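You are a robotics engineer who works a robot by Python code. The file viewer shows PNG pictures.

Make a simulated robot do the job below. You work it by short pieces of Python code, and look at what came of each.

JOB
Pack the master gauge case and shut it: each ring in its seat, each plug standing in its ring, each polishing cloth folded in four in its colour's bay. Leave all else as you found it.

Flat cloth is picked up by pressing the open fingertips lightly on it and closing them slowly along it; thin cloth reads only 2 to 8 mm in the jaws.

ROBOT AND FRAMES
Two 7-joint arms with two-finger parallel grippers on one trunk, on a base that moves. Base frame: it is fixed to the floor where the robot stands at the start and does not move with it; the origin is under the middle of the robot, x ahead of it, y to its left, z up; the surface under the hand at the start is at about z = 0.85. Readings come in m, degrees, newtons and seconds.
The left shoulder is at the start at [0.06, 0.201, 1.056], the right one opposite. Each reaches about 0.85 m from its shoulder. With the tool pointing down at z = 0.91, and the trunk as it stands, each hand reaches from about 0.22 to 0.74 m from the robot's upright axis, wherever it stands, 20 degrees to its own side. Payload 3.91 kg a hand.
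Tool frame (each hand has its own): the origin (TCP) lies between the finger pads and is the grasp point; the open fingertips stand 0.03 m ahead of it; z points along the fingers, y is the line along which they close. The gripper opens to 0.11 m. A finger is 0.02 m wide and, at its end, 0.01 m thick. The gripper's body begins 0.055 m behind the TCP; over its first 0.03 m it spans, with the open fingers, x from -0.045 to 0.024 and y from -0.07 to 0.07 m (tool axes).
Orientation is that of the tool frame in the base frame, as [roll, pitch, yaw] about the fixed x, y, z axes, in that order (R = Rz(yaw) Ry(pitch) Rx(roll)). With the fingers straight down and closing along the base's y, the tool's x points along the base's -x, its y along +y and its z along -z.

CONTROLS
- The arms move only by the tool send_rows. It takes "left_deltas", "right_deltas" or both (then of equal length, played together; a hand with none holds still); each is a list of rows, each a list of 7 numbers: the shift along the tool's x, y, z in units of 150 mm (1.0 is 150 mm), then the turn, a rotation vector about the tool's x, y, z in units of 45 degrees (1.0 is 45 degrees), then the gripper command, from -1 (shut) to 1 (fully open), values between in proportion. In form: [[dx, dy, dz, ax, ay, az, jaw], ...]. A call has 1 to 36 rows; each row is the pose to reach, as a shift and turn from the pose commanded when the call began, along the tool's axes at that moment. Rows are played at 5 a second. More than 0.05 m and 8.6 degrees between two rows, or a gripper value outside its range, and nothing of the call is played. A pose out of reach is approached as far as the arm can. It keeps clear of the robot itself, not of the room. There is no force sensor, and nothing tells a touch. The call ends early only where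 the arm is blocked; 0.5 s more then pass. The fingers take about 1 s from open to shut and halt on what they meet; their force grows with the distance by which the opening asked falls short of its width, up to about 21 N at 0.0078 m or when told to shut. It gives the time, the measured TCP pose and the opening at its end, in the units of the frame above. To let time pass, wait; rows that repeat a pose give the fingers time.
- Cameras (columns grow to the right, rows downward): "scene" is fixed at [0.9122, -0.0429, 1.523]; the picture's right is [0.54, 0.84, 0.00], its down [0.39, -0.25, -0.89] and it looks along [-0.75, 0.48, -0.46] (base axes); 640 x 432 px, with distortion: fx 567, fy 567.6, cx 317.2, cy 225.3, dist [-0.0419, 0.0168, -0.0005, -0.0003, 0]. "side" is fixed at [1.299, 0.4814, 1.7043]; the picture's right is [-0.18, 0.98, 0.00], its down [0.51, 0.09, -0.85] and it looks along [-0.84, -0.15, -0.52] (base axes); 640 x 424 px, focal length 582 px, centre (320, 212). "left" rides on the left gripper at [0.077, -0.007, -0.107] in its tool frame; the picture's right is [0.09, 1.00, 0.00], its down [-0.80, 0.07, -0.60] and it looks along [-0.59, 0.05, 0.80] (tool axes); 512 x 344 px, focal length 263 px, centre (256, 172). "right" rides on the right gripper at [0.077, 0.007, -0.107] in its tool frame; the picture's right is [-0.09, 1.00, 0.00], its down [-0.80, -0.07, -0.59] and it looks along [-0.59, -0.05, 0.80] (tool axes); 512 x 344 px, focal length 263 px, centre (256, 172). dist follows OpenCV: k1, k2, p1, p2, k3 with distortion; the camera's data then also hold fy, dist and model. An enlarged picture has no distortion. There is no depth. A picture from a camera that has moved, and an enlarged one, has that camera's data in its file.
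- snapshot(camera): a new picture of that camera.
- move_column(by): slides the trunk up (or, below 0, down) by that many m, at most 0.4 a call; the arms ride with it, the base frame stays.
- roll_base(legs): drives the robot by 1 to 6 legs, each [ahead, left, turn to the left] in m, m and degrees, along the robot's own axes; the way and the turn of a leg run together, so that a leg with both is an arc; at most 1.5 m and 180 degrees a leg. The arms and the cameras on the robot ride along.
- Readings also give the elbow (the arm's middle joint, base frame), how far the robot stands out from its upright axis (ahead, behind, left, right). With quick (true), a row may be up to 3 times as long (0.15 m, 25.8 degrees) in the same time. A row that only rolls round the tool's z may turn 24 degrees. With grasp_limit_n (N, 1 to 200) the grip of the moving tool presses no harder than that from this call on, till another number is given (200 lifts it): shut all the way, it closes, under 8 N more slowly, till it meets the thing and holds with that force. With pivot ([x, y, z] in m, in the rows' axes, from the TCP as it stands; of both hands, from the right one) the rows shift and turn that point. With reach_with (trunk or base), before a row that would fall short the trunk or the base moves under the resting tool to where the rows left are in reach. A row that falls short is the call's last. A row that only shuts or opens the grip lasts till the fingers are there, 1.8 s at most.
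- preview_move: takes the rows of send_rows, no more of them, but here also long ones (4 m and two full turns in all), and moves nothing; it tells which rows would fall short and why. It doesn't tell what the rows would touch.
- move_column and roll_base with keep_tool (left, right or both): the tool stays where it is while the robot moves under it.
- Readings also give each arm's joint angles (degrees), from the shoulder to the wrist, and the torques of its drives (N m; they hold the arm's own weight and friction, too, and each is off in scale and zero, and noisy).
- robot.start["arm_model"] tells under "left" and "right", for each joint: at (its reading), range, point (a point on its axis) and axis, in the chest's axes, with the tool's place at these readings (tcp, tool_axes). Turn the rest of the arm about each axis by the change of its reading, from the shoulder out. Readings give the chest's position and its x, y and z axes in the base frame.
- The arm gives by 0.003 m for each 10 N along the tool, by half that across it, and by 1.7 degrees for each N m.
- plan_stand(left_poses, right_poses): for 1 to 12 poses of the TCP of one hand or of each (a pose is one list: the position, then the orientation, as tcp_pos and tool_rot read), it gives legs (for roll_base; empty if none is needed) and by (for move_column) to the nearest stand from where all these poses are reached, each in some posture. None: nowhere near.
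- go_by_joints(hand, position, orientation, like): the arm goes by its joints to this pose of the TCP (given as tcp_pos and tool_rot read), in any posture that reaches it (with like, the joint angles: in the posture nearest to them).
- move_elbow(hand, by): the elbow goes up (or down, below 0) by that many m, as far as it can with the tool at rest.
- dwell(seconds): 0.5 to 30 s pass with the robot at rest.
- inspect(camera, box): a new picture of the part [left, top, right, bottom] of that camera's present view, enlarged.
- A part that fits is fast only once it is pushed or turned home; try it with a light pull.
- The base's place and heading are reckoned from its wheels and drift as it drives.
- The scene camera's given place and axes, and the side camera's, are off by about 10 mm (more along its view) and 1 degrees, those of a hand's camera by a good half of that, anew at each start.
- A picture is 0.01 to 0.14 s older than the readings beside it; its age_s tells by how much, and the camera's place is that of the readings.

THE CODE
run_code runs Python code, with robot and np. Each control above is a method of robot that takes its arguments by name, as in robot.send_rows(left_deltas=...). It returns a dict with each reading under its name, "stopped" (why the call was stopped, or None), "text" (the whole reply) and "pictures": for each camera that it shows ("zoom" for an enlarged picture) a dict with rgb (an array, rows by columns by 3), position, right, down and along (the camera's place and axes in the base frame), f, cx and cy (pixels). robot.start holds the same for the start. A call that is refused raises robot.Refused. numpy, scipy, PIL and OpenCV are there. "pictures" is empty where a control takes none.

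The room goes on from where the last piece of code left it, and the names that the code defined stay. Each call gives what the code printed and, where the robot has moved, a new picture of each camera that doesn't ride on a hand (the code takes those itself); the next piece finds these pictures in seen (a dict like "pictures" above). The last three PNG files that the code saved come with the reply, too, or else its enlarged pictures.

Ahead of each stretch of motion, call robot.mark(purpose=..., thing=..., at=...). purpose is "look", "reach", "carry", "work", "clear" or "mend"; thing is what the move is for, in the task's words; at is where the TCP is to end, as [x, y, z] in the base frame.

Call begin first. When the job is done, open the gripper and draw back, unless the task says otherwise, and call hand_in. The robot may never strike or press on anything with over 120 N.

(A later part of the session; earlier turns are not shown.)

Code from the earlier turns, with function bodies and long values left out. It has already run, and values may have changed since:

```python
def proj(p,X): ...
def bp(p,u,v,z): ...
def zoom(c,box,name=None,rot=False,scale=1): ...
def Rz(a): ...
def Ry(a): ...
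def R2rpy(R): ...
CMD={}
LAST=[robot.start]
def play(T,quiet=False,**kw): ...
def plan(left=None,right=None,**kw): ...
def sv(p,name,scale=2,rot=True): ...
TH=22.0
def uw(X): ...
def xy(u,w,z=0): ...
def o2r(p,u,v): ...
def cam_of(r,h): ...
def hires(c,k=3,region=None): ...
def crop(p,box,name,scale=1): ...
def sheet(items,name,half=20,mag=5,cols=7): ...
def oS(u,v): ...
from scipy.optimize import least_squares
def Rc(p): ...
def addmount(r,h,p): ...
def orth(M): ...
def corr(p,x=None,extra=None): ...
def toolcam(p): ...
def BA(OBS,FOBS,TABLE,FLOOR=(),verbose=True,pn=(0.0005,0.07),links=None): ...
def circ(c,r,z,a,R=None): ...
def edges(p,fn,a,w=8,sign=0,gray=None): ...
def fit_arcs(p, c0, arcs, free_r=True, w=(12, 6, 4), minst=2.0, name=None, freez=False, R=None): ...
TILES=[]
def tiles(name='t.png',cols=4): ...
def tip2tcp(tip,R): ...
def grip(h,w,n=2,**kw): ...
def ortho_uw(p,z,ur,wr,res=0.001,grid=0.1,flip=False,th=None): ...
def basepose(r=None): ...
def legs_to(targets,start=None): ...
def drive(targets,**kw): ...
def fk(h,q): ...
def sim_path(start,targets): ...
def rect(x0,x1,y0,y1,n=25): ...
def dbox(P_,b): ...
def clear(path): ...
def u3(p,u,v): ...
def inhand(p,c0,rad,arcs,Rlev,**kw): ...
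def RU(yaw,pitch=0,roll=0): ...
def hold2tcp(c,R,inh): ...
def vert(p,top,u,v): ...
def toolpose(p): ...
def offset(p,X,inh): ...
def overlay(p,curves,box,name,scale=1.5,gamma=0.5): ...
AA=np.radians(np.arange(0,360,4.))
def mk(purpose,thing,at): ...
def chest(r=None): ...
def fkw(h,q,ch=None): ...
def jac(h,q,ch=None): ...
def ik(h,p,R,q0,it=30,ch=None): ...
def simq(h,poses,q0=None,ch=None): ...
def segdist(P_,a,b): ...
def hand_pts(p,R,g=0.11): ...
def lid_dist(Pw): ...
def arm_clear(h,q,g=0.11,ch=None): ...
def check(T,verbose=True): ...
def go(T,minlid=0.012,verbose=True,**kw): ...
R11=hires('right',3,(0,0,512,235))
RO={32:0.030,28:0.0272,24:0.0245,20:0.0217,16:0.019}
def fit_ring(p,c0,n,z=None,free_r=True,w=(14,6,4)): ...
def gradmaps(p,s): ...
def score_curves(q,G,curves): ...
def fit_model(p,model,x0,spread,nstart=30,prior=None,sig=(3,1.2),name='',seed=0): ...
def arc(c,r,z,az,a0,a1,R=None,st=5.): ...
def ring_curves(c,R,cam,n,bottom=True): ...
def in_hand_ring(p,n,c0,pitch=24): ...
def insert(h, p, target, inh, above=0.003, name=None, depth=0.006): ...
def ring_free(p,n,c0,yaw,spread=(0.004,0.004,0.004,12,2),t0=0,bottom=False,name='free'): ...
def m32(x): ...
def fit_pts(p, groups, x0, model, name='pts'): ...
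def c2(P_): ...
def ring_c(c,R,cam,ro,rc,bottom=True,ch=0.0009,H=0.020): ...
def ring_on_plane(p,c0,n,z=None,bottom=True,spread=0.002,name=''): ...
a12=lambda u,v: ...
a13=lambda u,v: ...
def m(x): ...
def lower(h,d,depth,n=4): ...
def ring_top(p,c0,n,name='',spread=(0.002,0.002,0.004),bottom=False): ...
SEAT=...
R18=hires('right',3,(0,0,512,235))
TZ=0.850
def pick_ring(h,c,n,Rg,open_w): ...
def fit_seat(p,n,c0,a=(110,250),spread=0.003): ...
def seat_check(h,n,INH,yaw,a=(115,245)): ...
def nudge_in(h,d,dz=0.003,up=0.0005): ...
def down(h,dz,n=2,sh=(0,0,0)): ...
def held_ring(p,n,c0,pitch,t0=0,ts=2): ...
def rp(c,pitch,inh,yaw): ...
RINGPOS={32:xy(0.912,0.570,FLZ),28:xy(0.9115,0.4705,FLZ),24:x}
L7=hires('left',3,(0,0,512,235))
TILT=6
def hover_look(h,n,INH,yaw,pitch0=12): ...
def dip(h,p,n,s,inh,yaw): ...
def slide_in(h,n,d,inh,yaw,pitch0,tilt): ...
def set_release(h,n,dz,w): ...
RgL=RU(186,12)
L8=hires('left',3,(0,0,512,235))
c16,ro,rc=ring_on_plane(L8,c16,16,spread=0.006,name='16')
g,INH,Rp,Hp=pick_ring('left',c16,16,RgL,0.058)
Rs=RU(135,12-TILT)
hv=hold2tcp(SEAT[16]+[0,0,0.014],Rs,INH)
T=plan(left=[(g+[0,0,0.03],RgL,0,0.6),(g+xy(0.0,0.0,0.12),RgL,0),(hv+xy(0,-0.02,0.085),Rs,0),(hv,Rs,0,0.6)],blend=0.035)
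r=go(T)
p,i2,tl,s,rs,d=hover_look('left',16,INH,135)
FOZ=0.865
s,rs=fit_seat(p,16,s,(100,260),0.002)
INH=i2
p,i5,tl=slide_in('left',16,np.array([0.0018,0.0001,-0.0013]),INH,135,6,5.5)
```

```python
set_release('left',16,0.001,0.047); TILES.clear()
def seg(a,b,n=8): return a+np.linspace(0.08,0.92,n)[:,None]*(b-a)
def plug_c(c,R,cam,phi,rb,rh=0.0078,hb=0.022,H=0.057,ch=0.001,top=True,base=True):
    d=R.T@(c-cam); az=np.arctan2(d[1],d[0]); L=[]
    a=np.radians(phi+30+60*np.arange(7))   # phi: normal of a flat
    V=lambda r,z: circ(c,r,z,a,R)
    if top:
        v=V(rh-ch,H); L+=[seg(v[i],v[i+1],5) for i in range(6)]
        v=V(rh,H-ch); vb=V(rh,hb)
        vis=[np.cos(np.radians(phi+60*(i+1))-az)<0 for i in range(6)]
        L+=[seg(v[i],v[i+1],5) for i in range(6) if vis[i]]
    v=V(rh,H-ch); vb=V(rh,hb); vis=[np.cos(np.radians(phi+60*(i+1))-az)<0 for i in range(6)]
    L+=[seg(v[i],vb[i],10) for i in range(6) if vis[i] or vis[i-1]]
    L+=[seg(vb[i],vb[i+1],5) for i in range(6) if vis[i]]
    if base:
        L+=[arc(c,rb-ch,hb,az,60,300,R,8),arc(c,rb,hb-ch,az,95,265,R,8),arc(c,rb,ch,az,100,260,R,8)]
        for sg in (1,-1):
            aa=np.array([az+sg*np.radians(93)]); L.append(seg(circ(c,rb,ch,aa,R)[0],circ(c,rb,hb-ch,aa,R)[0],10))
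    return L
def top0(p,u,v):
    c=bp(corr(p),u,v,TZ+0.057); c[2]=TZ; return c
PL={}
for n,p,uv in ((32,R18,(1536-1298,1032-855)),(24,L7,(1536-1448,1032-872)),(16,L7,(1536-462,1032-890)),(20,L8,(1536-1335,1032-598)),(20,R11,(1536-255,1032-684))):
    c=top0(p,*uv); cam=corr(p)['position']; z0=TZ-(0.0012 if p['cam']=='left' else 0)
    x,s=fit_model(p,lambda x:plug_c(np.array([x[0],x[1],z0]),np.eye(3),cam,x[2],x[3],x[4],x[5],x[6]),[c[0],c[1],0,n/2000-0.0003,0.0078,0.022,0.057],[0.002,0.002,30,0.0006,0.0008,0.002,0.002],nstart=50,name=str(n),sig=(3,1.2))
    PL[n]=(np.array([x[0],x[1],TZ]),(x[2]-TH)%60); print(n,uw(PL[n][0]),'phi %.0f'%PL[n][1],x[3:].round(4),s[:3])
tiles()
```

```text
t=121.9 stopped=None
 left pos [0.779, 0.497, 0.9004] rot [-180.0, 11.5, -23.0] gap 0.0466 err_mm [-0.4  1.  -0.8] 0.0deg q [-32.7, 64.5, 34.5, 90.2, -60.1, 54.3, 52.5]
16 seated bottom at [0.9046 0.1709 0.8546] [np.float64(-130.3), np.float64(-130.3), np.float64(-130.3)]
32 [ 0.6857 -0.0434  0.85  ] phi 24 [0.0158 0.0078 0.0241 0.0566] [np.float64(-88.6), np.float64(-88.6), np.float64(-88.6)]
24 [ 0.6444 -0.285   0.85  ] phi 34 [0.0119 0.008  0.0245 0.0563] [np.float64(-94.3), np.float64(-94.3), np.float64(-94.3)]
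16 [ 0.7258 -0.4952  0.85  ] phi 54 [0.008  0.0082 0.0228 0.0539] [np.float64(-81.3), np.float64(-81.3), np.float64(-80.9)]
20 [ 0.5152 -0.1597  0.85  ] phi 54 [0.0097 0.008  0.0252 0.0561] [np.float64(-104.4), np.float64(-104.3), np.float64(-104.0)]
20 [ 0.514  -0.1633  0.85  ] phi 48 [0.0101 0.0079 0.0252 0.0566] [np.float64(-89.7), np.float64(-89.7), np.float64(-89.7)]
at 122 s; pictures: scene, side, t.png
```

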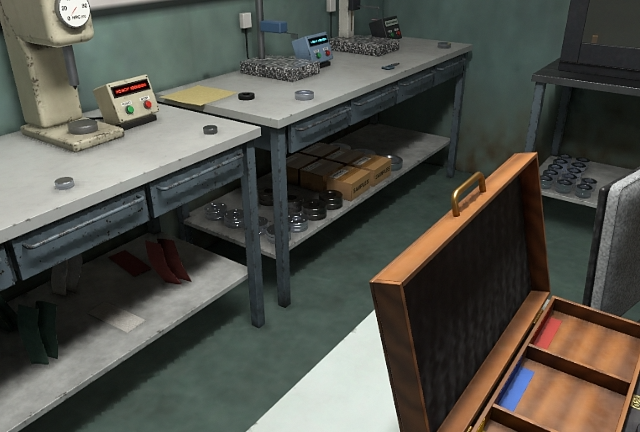

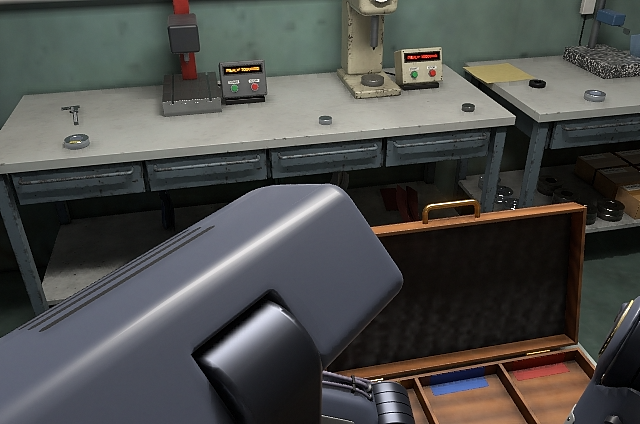

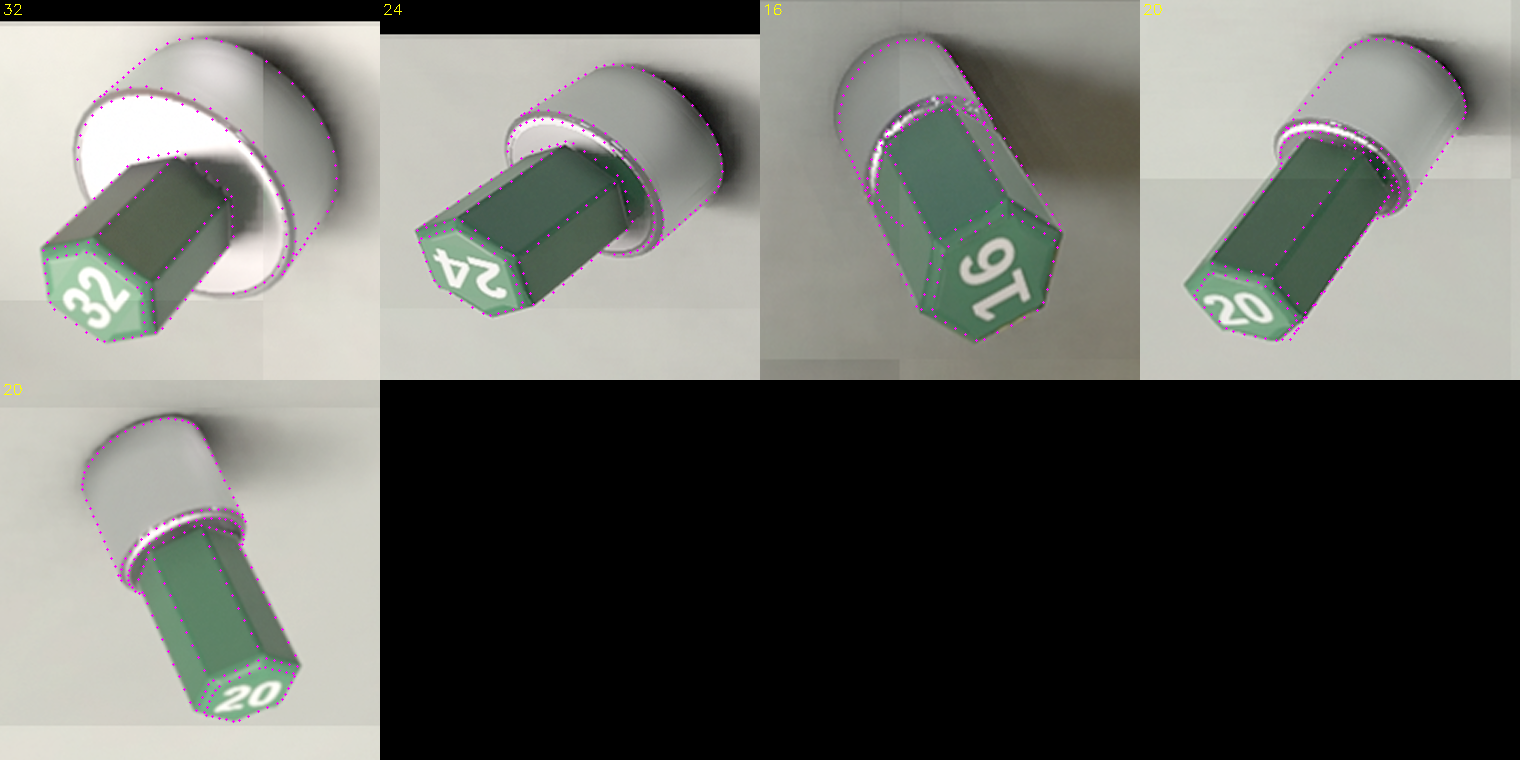

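```python
def plug_inp(pitch): 
    return np.array([0,0,0.02])+0.044*np.array([np.sin(np.radians(pitch)),0,np.cos(np.radians(pitch))])
def fit_plug(p,n,c,phi,sp=0.003,sphi=12):
    cam=corr(p)['position']; z0=TZ-(0.0012 if p['cam']=='left' else 0)
    x,s=fit_model(p,lambda x:plug_c(np.array([x[0],x[1],z0+x[3]]),np.eye(3),cam,x[2],n/2000-0.00015,0.008,0.024,0.056),[c[0],c[1],phi+TH,0],[sp,sp,sphi,0.001],nstart=40,name='plug %d'%n,sig=(3,1.2),prior=lambda x:(x[3]/0.001)**2*0.5)
    c=np.array([x[0],x[1],z0+x[3]]); print('plug',n,uw(c),'phi %.1f'%((x[2]-TH)%60),s[:3]); return c,(x[2]-TH)%60
def to_plug(h,n,yaw,pitch,via,w0):
    p0,R0,_=CMD[h]; Rg=RU(yaw,pitch); g=hold2tcp(PL[n][0],Rg,plug_inp(pitch)); pre=g+[0,0,0.03]-Rg[:,2]*0.035
    mk('reach','plug %d'%n,g)
    r=go(plan(**{h:[(p0+[0,0,0.09],R0,w0,0.7)]+via+[(pre+[0,0,0.02],Rg,0.04),(pre,Rg,0.04,0.7)]},blend=0.05))
    p=hires(h,4,(190,25,318,190)); c,phi=fit_plug(p,n,*PL[n]); PL[n]=(c,phi); return p
p=to_plug('left',24,184,18,[],0.047); tiles()
```

```text
left end q [ 19.  37.  28.  87. -50.  52.  33.] margins [ 97.  55. 107.  50. 105.  52. 120.] lid 0.176 elbow [ 0.99 -0.4   1.29] maxstep 5
16 rows: every row is in reach
t=125.5 stopped=None
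 left pos [0.7191, -0.0165, 0.9763] rot [-179.9, 17.8, 26.0] gap 0.0403 err_mm [-0.4 -1.1 -0. ] 0.2deg q [18.5, 36.1, 27.5, 86.8, -49.5, 52.0, 32.9]
plug 24 [ 0.6436 -0.2858  0.8481] phi 39.6 [np.float64(-86.4), np.float64(-86.4), np.float64(-86.4)]
at 125 s; pictures: scene, side, t.png
```

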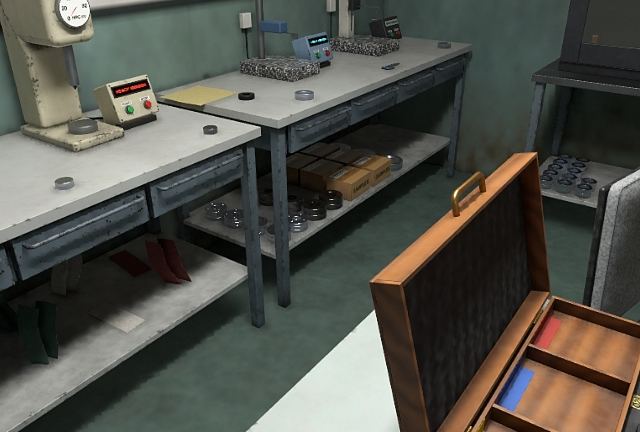

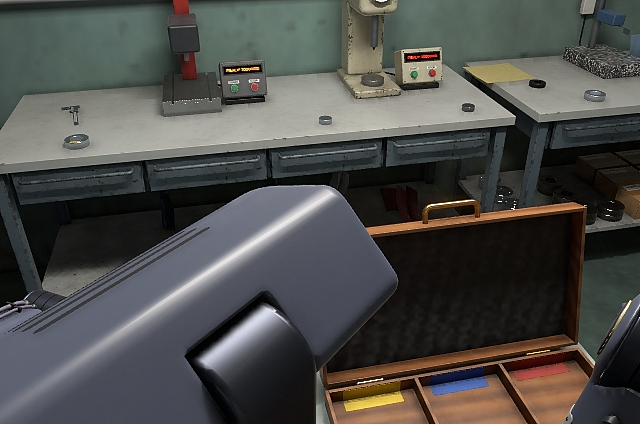

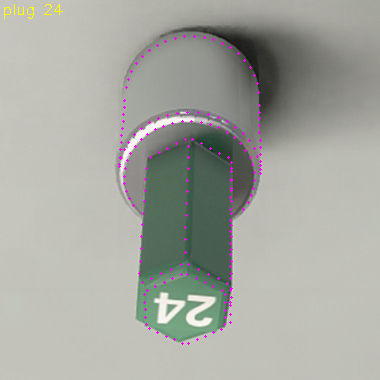

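```python
def pick_plug(h,n,yaw,pitch,dy=0):
    Rg=RU(yaw,pitch); c=PL[n][0].copy(); c[2]=TZ-0.0005; g=hold2tcp(c,Rg,plug_inp(pitch))+Rg[:,1]*dy
    go(plan(**{h:[(g+[0,0,0.028],Rg,0.036,0.6),(g,Rg,0.03,0.4)]},blend=0.012),verbose=False)
    r=grip(h,0.0,2); p=hires(h,6,(215,70,300,180)); t,R=toolpose(p); inh=plug_inp(pitch); cam=corr(p)['position']
    cs=plug_c(t+R@inh,np.eye(3),cam,yaw+TH+90,n/2000-0.00015,0.008,0.024,0.056)
    overlay(p,[(X,(255,0,255)) for X in cs],(1290,420,1800,1080),'a.png',1.5,0.7); return g,Rg,p
g,Rg,Hp=pick_plug('left',24,188,18,-0.0004)
```

```text
t=126.7 stopped=None
 left pos [0.7085, -0.0208, 0.912] rot [179.9, 17.7, 29.7] gap 0.0303 err_mm [-0.4 -0.3 -0.5] 0.4deg q [17.3, 43.3, 23.0, 86.6, -55.6, 45.9, 41.3]
t=127.8 stopped=None
 left pos [0.7083, -0.0212, 0.9123] rot [179.9, 17.6, 30.2] gap 0.0132 err_mm [-0.6 -0.7 -0.2] 0.5deg q [17.2, 43.4, 22.9, 86.5, -55.7, 46.2, 41.9]
at 128 s; pictures: scene, side, a.png
```

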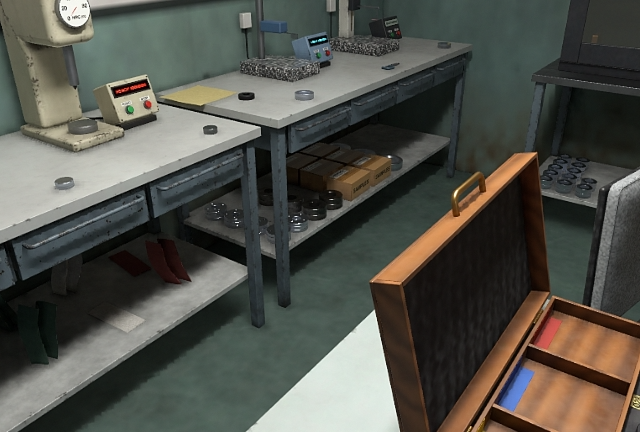

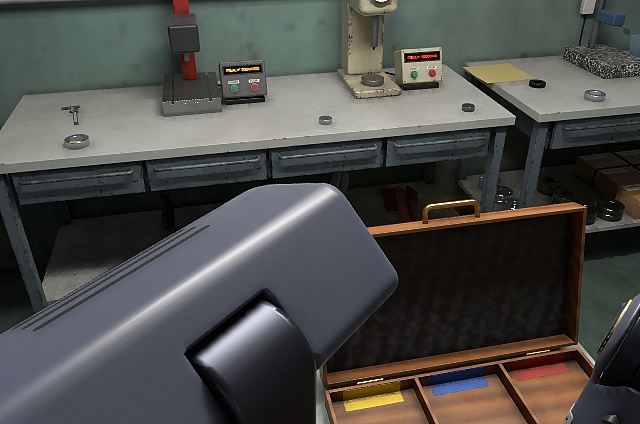

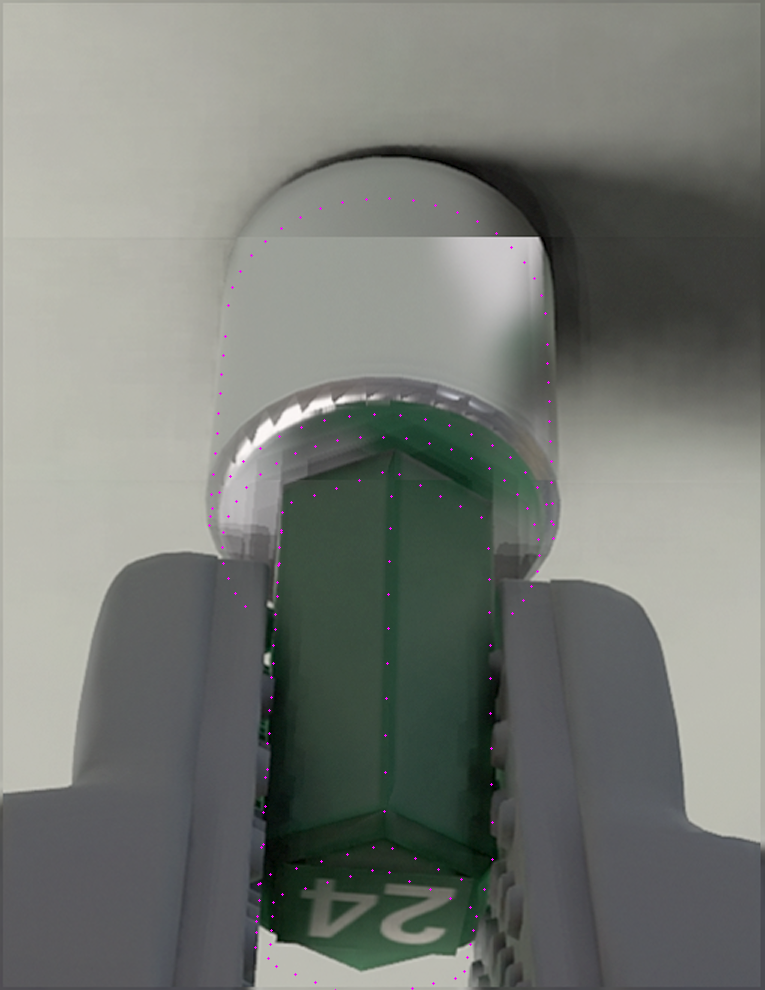

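```python
def plug_in_hand(p,n,pitch,picks,org=(1290,420),sc=1.5,zplane=True):
    # picks: bottom arc points, body-top outer arc points, hex base near vertex, hex top near vertex (under the chamfer)
    q=corr(toolcam(p)); P_=lambda L:np.array(L,float)/sc+org; t,Rw=toolpose(p); R0=Rw.T@Rz(R2rpy(Rw)[2]+180)
    z0=TZ-(0.0015 if p['cam']=='left' else 0)
    def dist(G_,X):
        uv=proj(q,X); a=uv[:-1]; b=uv[1:]-a; tt=np.clip(((G_[:,None]-a)*b).sum(-1)/(b*b).sum(-1),0,1); D=G_[:,None]-(a+tt[...,None]*b); i=np.linalg.norm(D,axis=-1).argmin(1); j=np.arange(len(G_))
        return np.linalg.norm(D[j,i],axis=-1)*np.sign(b[i,0]*D[j,i,1]-b[i,1]*D[j,i,0])
    def res(x):
        c=x[:3]; R=R0@Ry(x[3]); rb=x[4]
        r=list(dist(P_(picks[0]),arc(c,rb,0.0008,0,60,300,R,2)))+list(dist(P_(picks[1]),arc(c,rb,0.0231,0,40,320,R,2)))
        r+=list(proj(q,c+R@[-0.008,0,0.024])-P_(picks[2]))+list(proj(q,c+R@[-0.008,0,0.055])-P_(picks[3]))
        r=np.array(r)/2
        return np.r_[r,x[3]/0.5,(rb-n/2000+0.0001)/0.0002,((t+Rw@c)[2]-z0)/0.0008 if zplane else 0]
    s=least_squares(res,np.r_[plug_inp(pitch),0,n/2000],x_scale=[1e-3,1e-3,1e-3,1,1e-4]); x=s.x
    print('in hand',x[:3].round(4),'tilt %.1f rb %.4f'%(x[3],x[4]),'z %.4f'%(t+Rw@x[:3])[2],s.fun.round(1)); return x[:3],x[4]
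INH,rb=plug_in_hand(Hp,24,18,[[(388,156),(290,185),(490,185)],[(390,377),(207,497),(560,505),(270,408),(510,418)],(393,450),(388,809)])
```

```text
in hand [0.0159 0.     0.0618] tilt 0.1 rb 0.0121 z 0.8483 [ 1.4  0.2  0.9  0.8 -0.3 -0.9 -0.1 -0.   0.5 -4.1 -0.5  1.3  0.3  1.2
 -0.2]
at 128 s; pictures: none, as the robot has not moved
```

```python
def carry_plug(h,n,inh,yaw,pitch,via=(),hover=0.012):
    g,Rg,_=CMD[h]; Rs=RU(yaw,pitch); top=RINGPOS[n].copy(); top[2]=0.8765; hv=hold2tcp(top+[0,0,hover],Rs,inh)
    mk('carry','plug %d'%n,hv-[0,0,0.02+hover])
    return go(plan(**{h:[(g+[0,0,0.03],Rg,0,0.6),(g+[0,0,0.10],Rg,0)]+list(via)+[(hv+[0,0,0.07],Rs,0),(hv,Rs,0,0.6)]},blend=0.035))
def bore_look(h,n,inh,yaw,k=5,hide=55,z0=None,name='a.png'):
    p=hires(h,k,(190,28,322,150)); cam=corr(p)['position']; c0=RINGPOS[n].copy(); zz=(0.8558 if h=='left' else 0.8575) if z0 is None else z0
    def model(x):
        c=np.array(x); d=c-cam; az=np.arctan2(d[1],d[0]); ro=RO[n]; rc=n/2000+0.00125
        return [arc(c,ro-0.0009,0.02,az,hide,360-hide,None,4),arc(c,ro,0.0191,az,110,250,None,4),arc(c,rc,0.02,az,100,260,None,5)]
    x,s=fit_model(p,model,[c0[0],c0[1],zz],[0.002,0.002,0.0015],nstart=50,sig=(3,1.3),prior=lambda x:((x[2]-zz)/0.0008)**2*0.15); TILES.pop()
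    t,R=toolpose(p); top=x+[0,0,0.02]; d=offset(p,top,inh); print('ring',uw(x),s[:3],'offset fwd,left,up',(Rz(yaw+TH).T@d*1000).round(2))
    ce=proj(corr(p),top); hw=int(RO[n]*1.25*p['f']/np.linalg.norm(top-cam)); box=(int(ce[0]-hw),int(ce[1]-hw*0.9),int(ce[0]+hw),int(ce[1]+hw*0.9))
    overlay(p,[(X,(0,255,0)) for X in model(x)]+[(circ(t+R@inh,n/2000,0.0008,AA),(255,0,0))],box,name,1000/(2*hw),0.7)
    return p,top,d
r=carry_plug('left',24,INH,120,17.8); p,top,d=bore_look('left',24,INH,120)
```

```text
left end q [-53.  87.  42.  37. -57.  70.  23.] margins [ 74.  31. 104.  31. 107.  39. 125.] lid 0.130 elbow [0.99 0.01 1.17] maxstep 11
22 rows: every row is in reach
t=132.6 stopped=None
 left pos [0.7062, 0.6825, 0.9523] rot [-180.0, 17.7, -38.0] gap 0.0132 err_mm [-1.1  0.3  0.1] 0.1deg q [-53.6, 86.1, 41.5, 37.1, -56.6, 69.9, 23.0]
ring [0.909  0.3716 0.8583] [np.float64(-83.0), np.float64(-83.0), np.float64(-83.0)] offset fwd,left,up [ -0.03   0.29 -10.91]
at 133 s; pictures: scene, side, a.png
```

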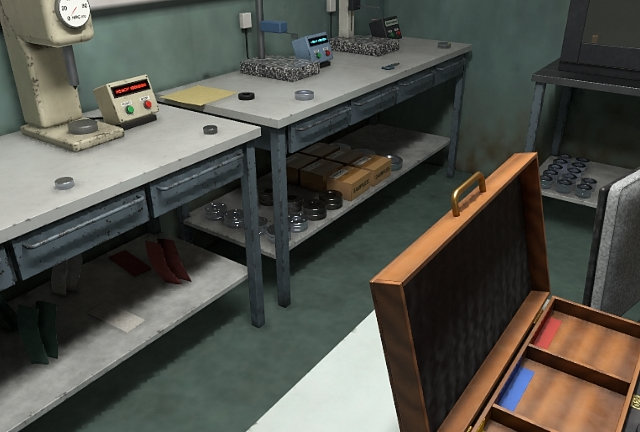

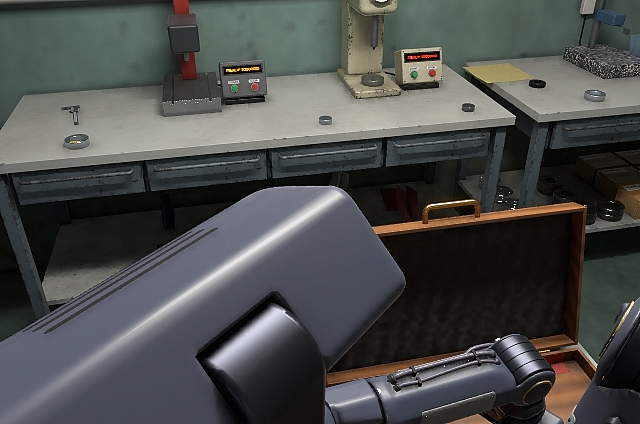

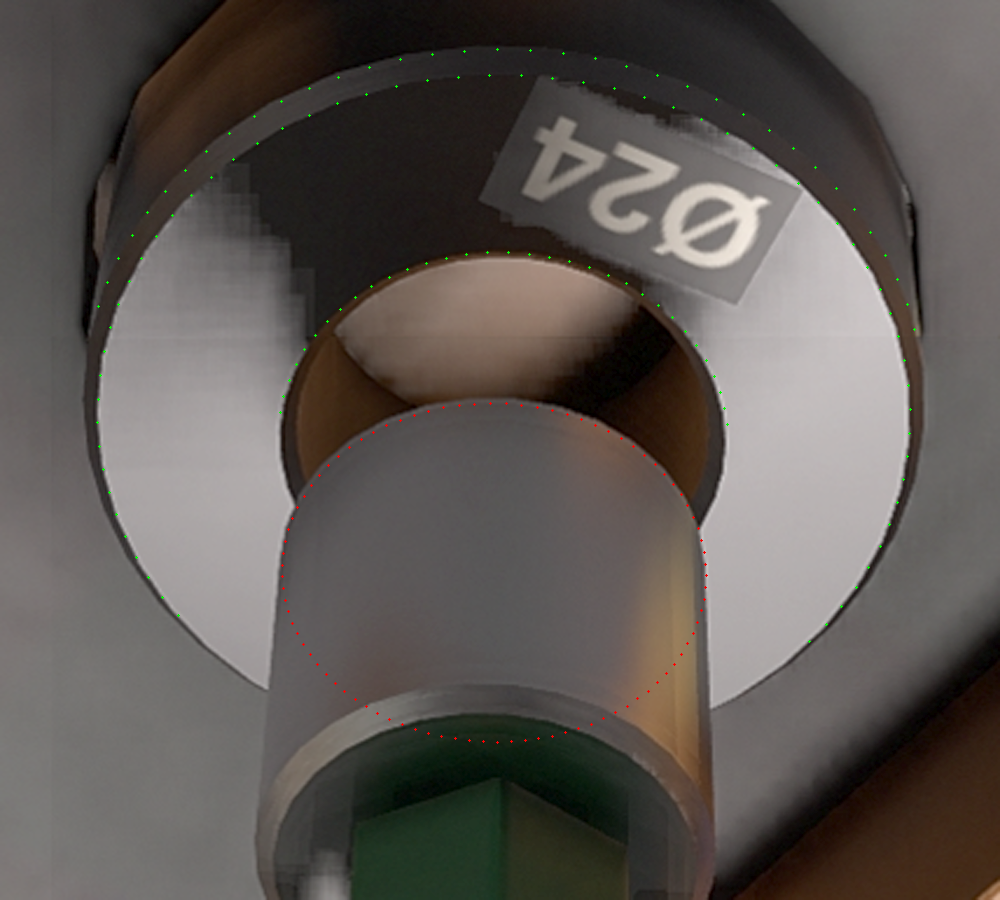

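```python
def enter(h,n,d,inh,yaw,depth=0.003):
    p0,R,gw=CMD[h]; sh=np.array([d[0],d[1],0]); dz=d[2]
    r=play({h:[(p0+sh+[0,0,z],R,gw) for z in (dz*0.4,dz+0.002,dz,dz-depth*0.5,dz-depth)]}); print(r[h+'_joint torques'])
    return bore_look(h,n,inh,yaw,hide=60)
print(r['left_joint torques'])
F=Rz(120+TH); p,top,d=enter('left',24,d+F@[0.0003,0,0],INH,120)
```

```text
[-3.34, -14.99, 3.48, -3.49, -0.21, -0.4, 0.0]
t=134.1 stopped=None
 left pos [0.7065, 0.6825, 0.9398] rot [-179.9, 17.8, -37.9] gap 0.0132 err_mm [-0.4  0.4  1.5] 0.1deg q [-53.2, 87.0, 40.9, 37.9, -56.8, 68.2, 23.6]
[-2.97, -14.55, 3.78, -3.11, -0.09, -0.06, -0.03]
ring [0.9083 0.3709 0.858 ] [np.float64(-77.7), np.float64(-77.7), np.float64(-77.7)] offset fwd,left,up [-1.13 -0.08  2.36]
at 134 s; pictures: scene, side, a.png
```

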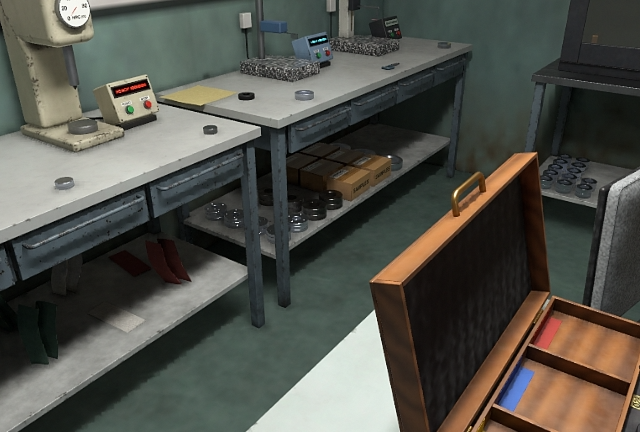

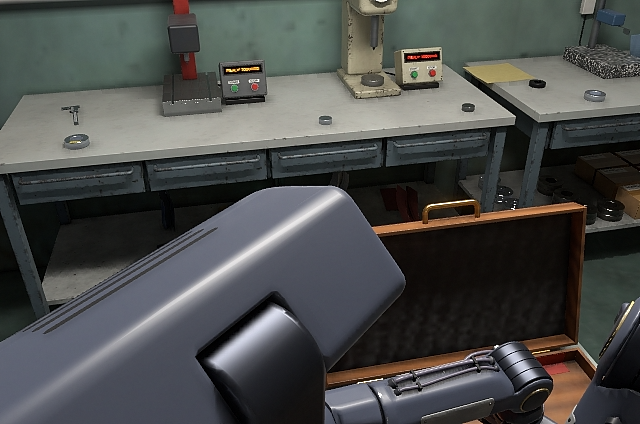

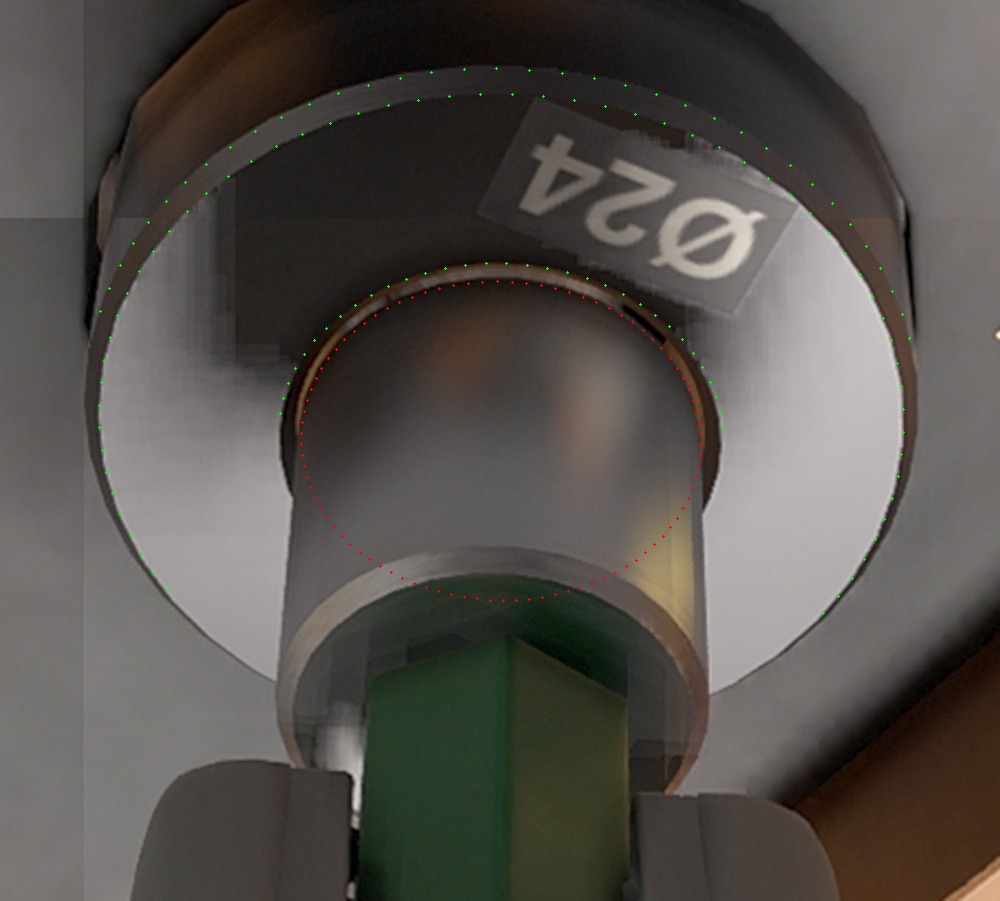

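```python
r=down('left',0.004,3,F@[-0.0004,0,0]); print(r['left_joint torques'])
p,top,d=bore_look('left',24,INH,120,hide=60)
```

```text
t=134.8 stopped=None
 left pos [0.7058, 0.6813, 0.9365] rot [-180.0, 17.7, -38.0] gap 0.0132 err_mm [-1.4 -0.5  2.2] 0.1deg q [-53.0, 87.1, 40.6, 38.7, -56.9, 67.7, 24.0]
[-3.87, -14.56, 4.3, -3.71, -0.13, -0.12, -0.07]
ring [0.9095 0.37   0.858 ] [np.float64(-72.7), np.float64(-72.7), np.float64(-72.7)] offset fwd,left,up [-1.52 -0.23  7.07]
at 135 s; pictures: scene, side, a.png
```

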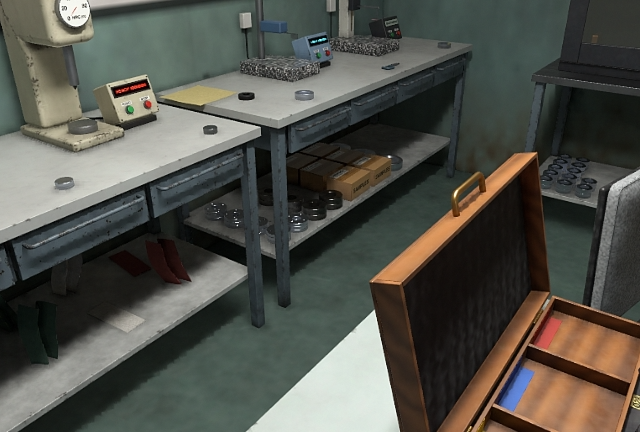

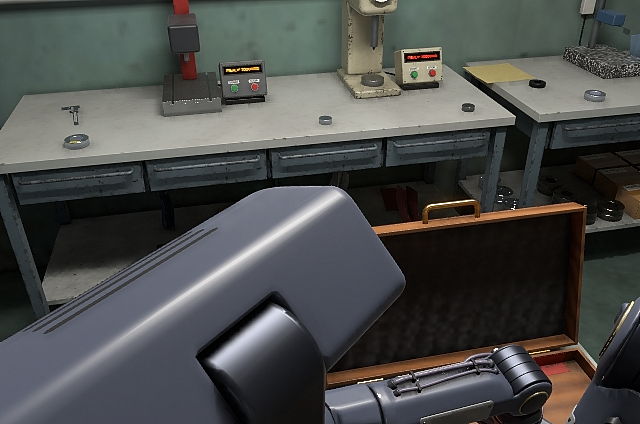

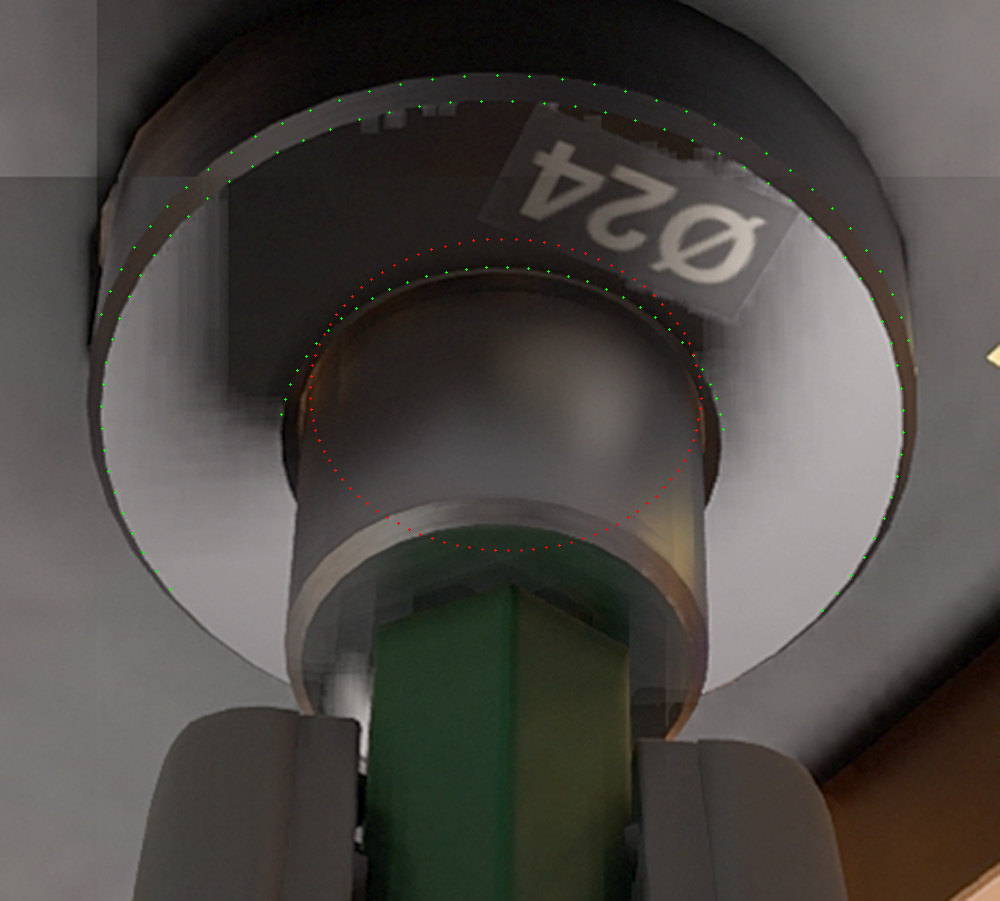

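```python
RO.update({16:0.019,20:0.022,24:0.025,28:0.0275,32:0.030})
r=down('left',0.0145,5); print(r['left_joint torques'])
p,top,d=bore_look('left',24,INH,120,hide=75)
```

```text
t=136.1 stopped=None
 left pos [0.7073, 0.6824, 0.9209] rot [-180.0, 17.7, -38.0] gap 0.0132 err_mm [0.1 0.6 1.1] 0.1deg q [-52.8, 88.2, 40.1, 38.9, -57.0, 66.3, 24.2]
[-3.33, -14.02, 3.57, -3.69, -0.22, -0.38, -0.02]
ring [0.9093 0.3701 0.8564] [np.float64(-62.8), np.float64(-62.8), np.float64(-62.8)] offset fwd,left,up [-0.71  0.12 19.2 ]
at 136 s; pictures: scene, side, a.png
```

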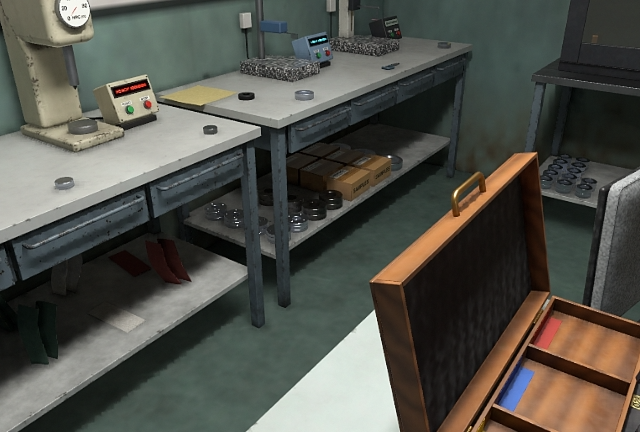

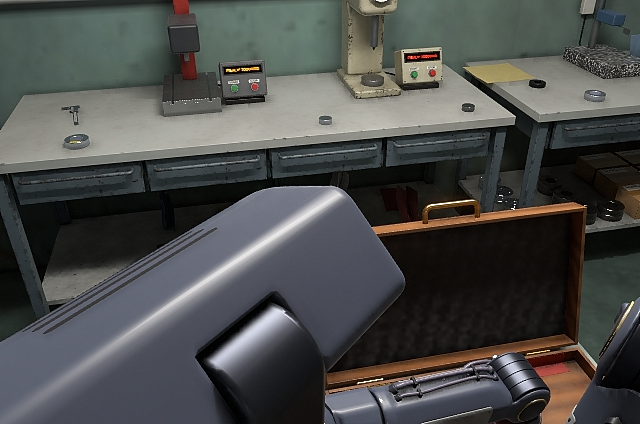

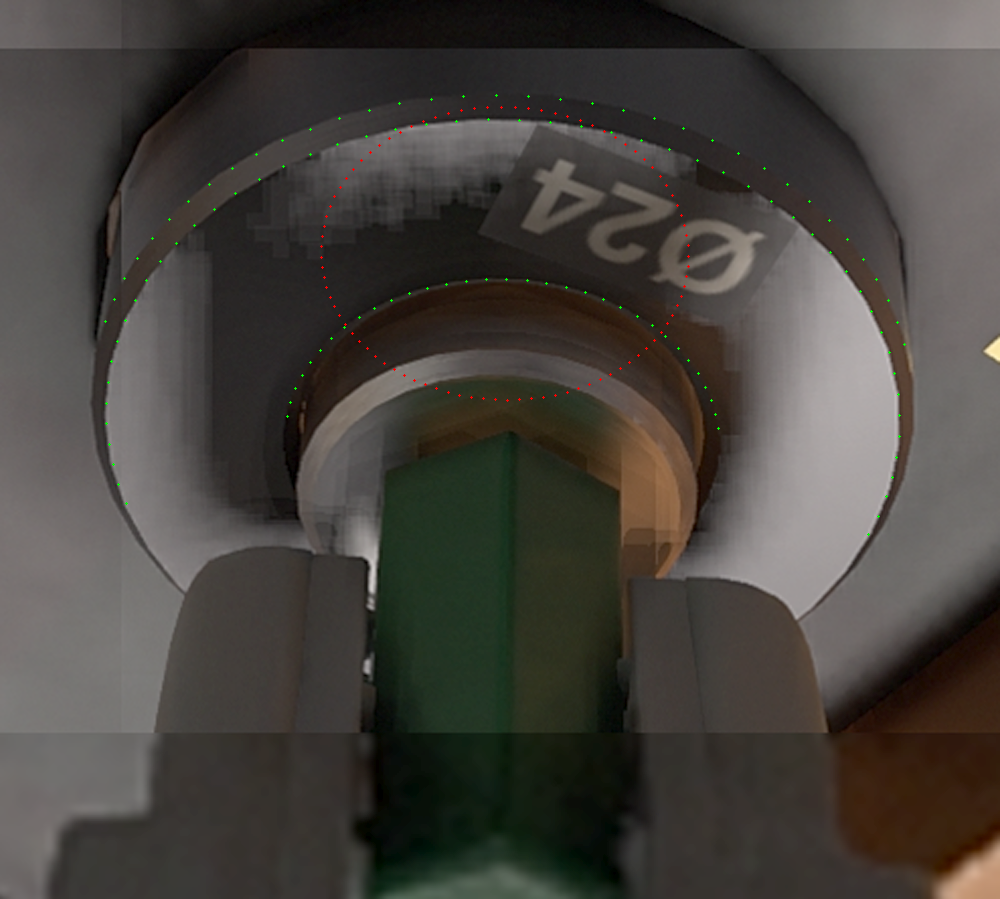

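```python
def release_plug(h,n,dz=0.0012):
    p0,R0,gw=CMD[h]; p1=p0-[0,0,dz]; mk('clear','plug %d'%n,p1+[0,0,0.09])
    return play({h:[(p1,R0,gw),(p1,R0,0.028),(p1,R0,0.028)]})
release_plug('left',24)
z=zoom('left',[200,60,312,135]); sv(z,'a.png',1.5,False)
PL[20]=(xy(0.5148,-0.1605,TZ),51)
p=to_plug('left',20,201,20,[(xy(0.78,-0.02,1.03),RU(175,20),0.034)],0.028); tiles()
```

```text
t=137.0 stopped=None
 left pos [0.7073, 0.6823, 0.9183] rot [-179.9, 17.8, -38.0] gap 0.0283 err_mm [ 0.1  0.5 -0.3] 0.1deg q [-52.5, 88.1, 39.9, 39.7, -57.2, 65.7, 24.6]
left end q [ -6.  65.  21.  41. -53.  70.  49.] margins [ 75.  31. 105.  35. 107.  42. 108.] lid 0.123 elbow [ 0.88 -0.26  1.2 ] maxstep 12
20 rows: every row is in reach
t=141.5 stopped=None
 left pos [0.5521, 0.0553, 0.9741] rot [-179.9, 19.8, 43.0] gap 0.0405 err_mm [ 0.9 -1.6 -1.6] 0.2deg q [-6.2, 64.0, 19.9, 42.8, -52.4, 69.2, 49.6]
plug 20 [ 0.5153 -0.1612  0.8474] phi 51.7 [np.float64(-84.9), np.float64(-84.9), np.float64(-84.9)]
at 141 s; pictures: scene, side, a.png, t.png
```

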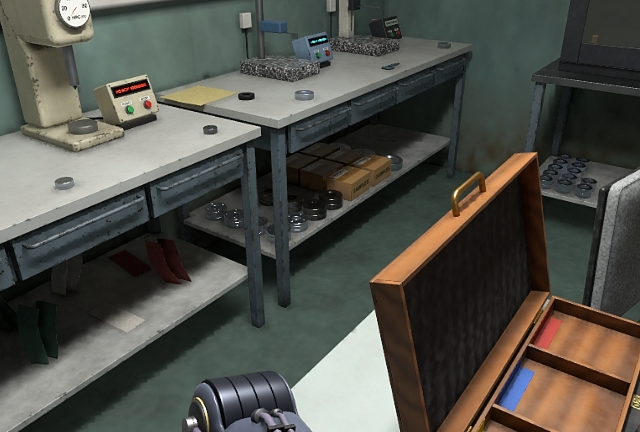

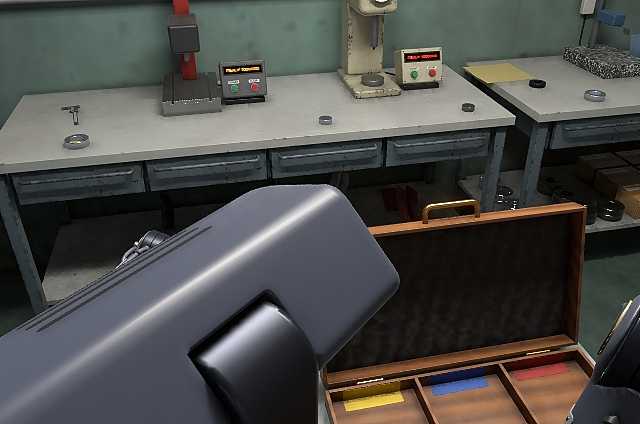

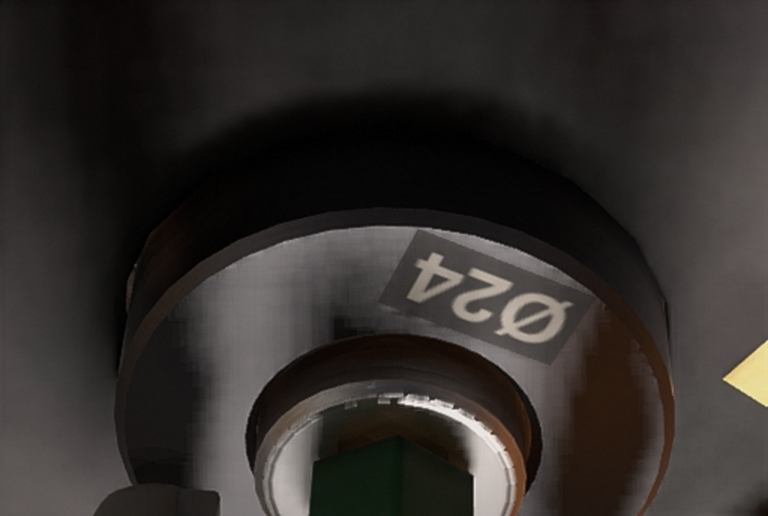

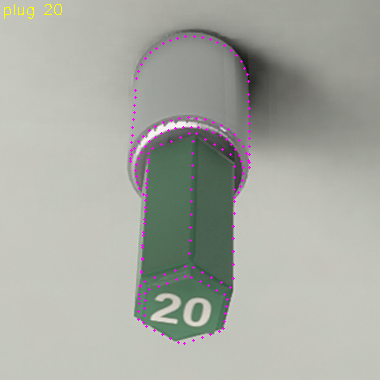

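```python
PL[20]=(PL[20][0]+Rz(201+TH)@[-0.0018,0,0],PL[20][1])
g,Rg,Hp=pick_plug('left',20,203,20,-0.0002)
```

```text
t=143.7 stopped=None
 left pos [0.5461, 0.0497, 0.9105] rot [-180.0, 19.9, 45.1] gap 0.0415 err_mm [ 1.9 -0.1 -1.8] 0.1deg q [-4.2, 69.7, 19.8, 42.3, -55.5, 64.7, 53.4]
t=144.7 stopped=None
 left pos [0.5446, 0.0496, 0.9111] rot [179.9, 19.8, 45.1] gap 0.0127 err_mm [ 0.4 -0.2 -1.2] 0.3deg q [-4.2, 70.0, 19.7, 41.9, -55.4, 64.9, 53.2]
at 145 s; pictures: scene, side, a.png
```

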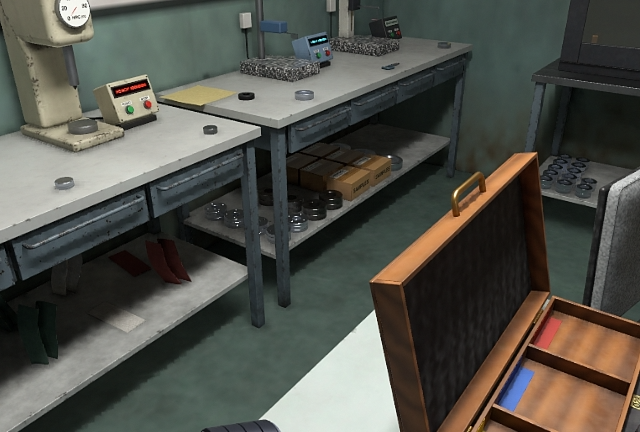

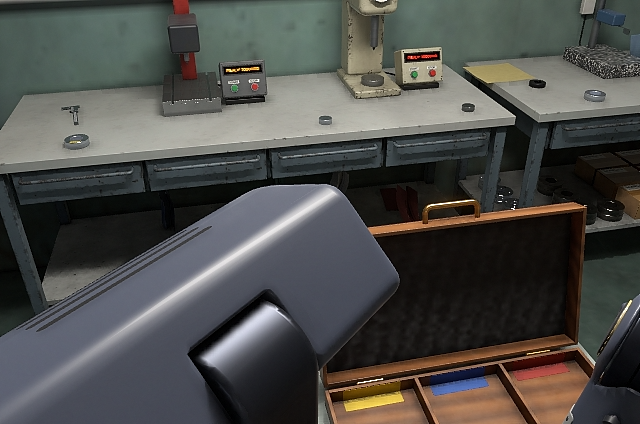

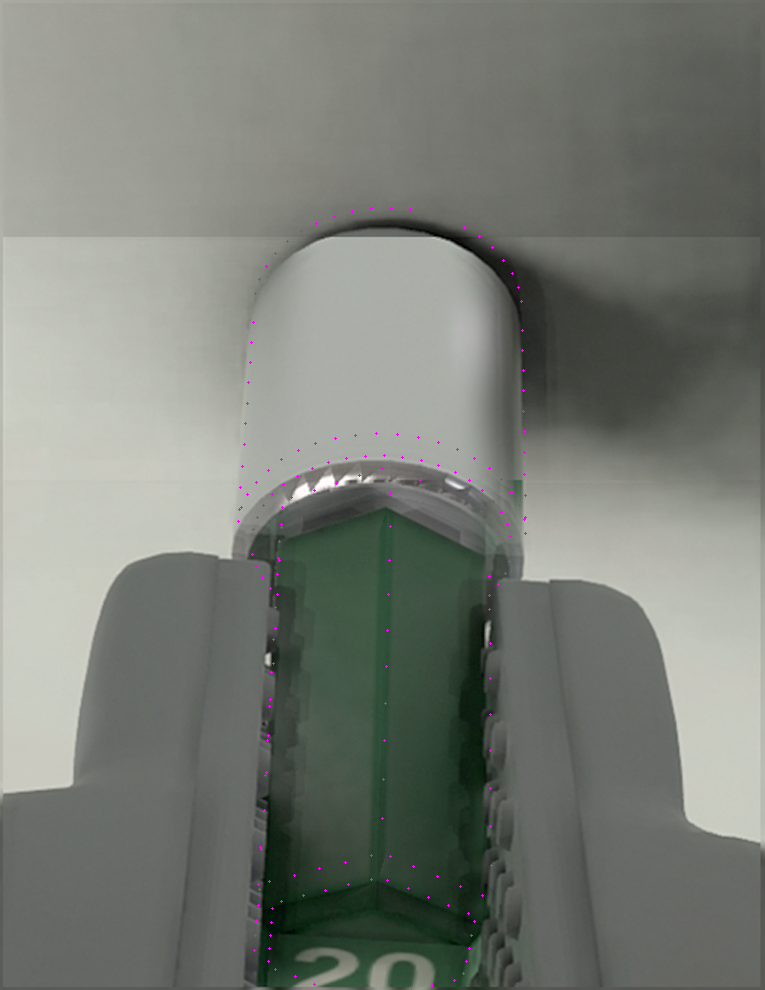

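```python
INH,rb=plug_in_hand(Hp,20,20,[[(387,227),(290,263),(485,262)],[(382,459),(233,550),(524,565),(290,482),(470,484)],(386,507),(377,879)])
r=carry_plug('left',20,INH,125,19.9,via=[(xy(0.74,-0.06,1.02),RU(170,20),0)]); p,top,d=bore_look('left',20,INH,125); print(r['left_joint torques'])
```

```text
in hand [0.0128 0.     0.0617] tilt 0.2 rb 0.0102 z 0.8482 [ 1.7 -0.7  1.1  1.  -0.2 -0.5 -0.5  0.2  0.8 -3.9  0.3  1.2  0.4  1.3
 -0.3]
left end q [-40.  69.  38.  75. -61.  56.  42.] margins [ 88.  49. 106.  34. 103.  42. 120.] lid 0.139 elbow [ 0.95 -0.09  1.24] maxstep 14
20 rows: every row is in reach
t=149.1 stopped=None
 left pos [0.7477, 0.5862, 0.9497] rot [179.9, 19.6, -32.8] gap 0.0127 err_mm [-0.1  0.9 -1.2] 0.4deg q [-41.2, 68.7, 37.4, 74.7, -60.1, 56.5, 42.2]
ring [0.9078 0.2711 0.8559] [np.float64(-89.1), np.float64(-89.1), np.float64(-89.1)] offset fwd,left,up [ -0.79   0.47 -11.42]
[-4.38, -12.32, 5.42, -3.82, -0.32, -0.37, 0.01]
at 149 s; pictures: scene, side, a.png
```

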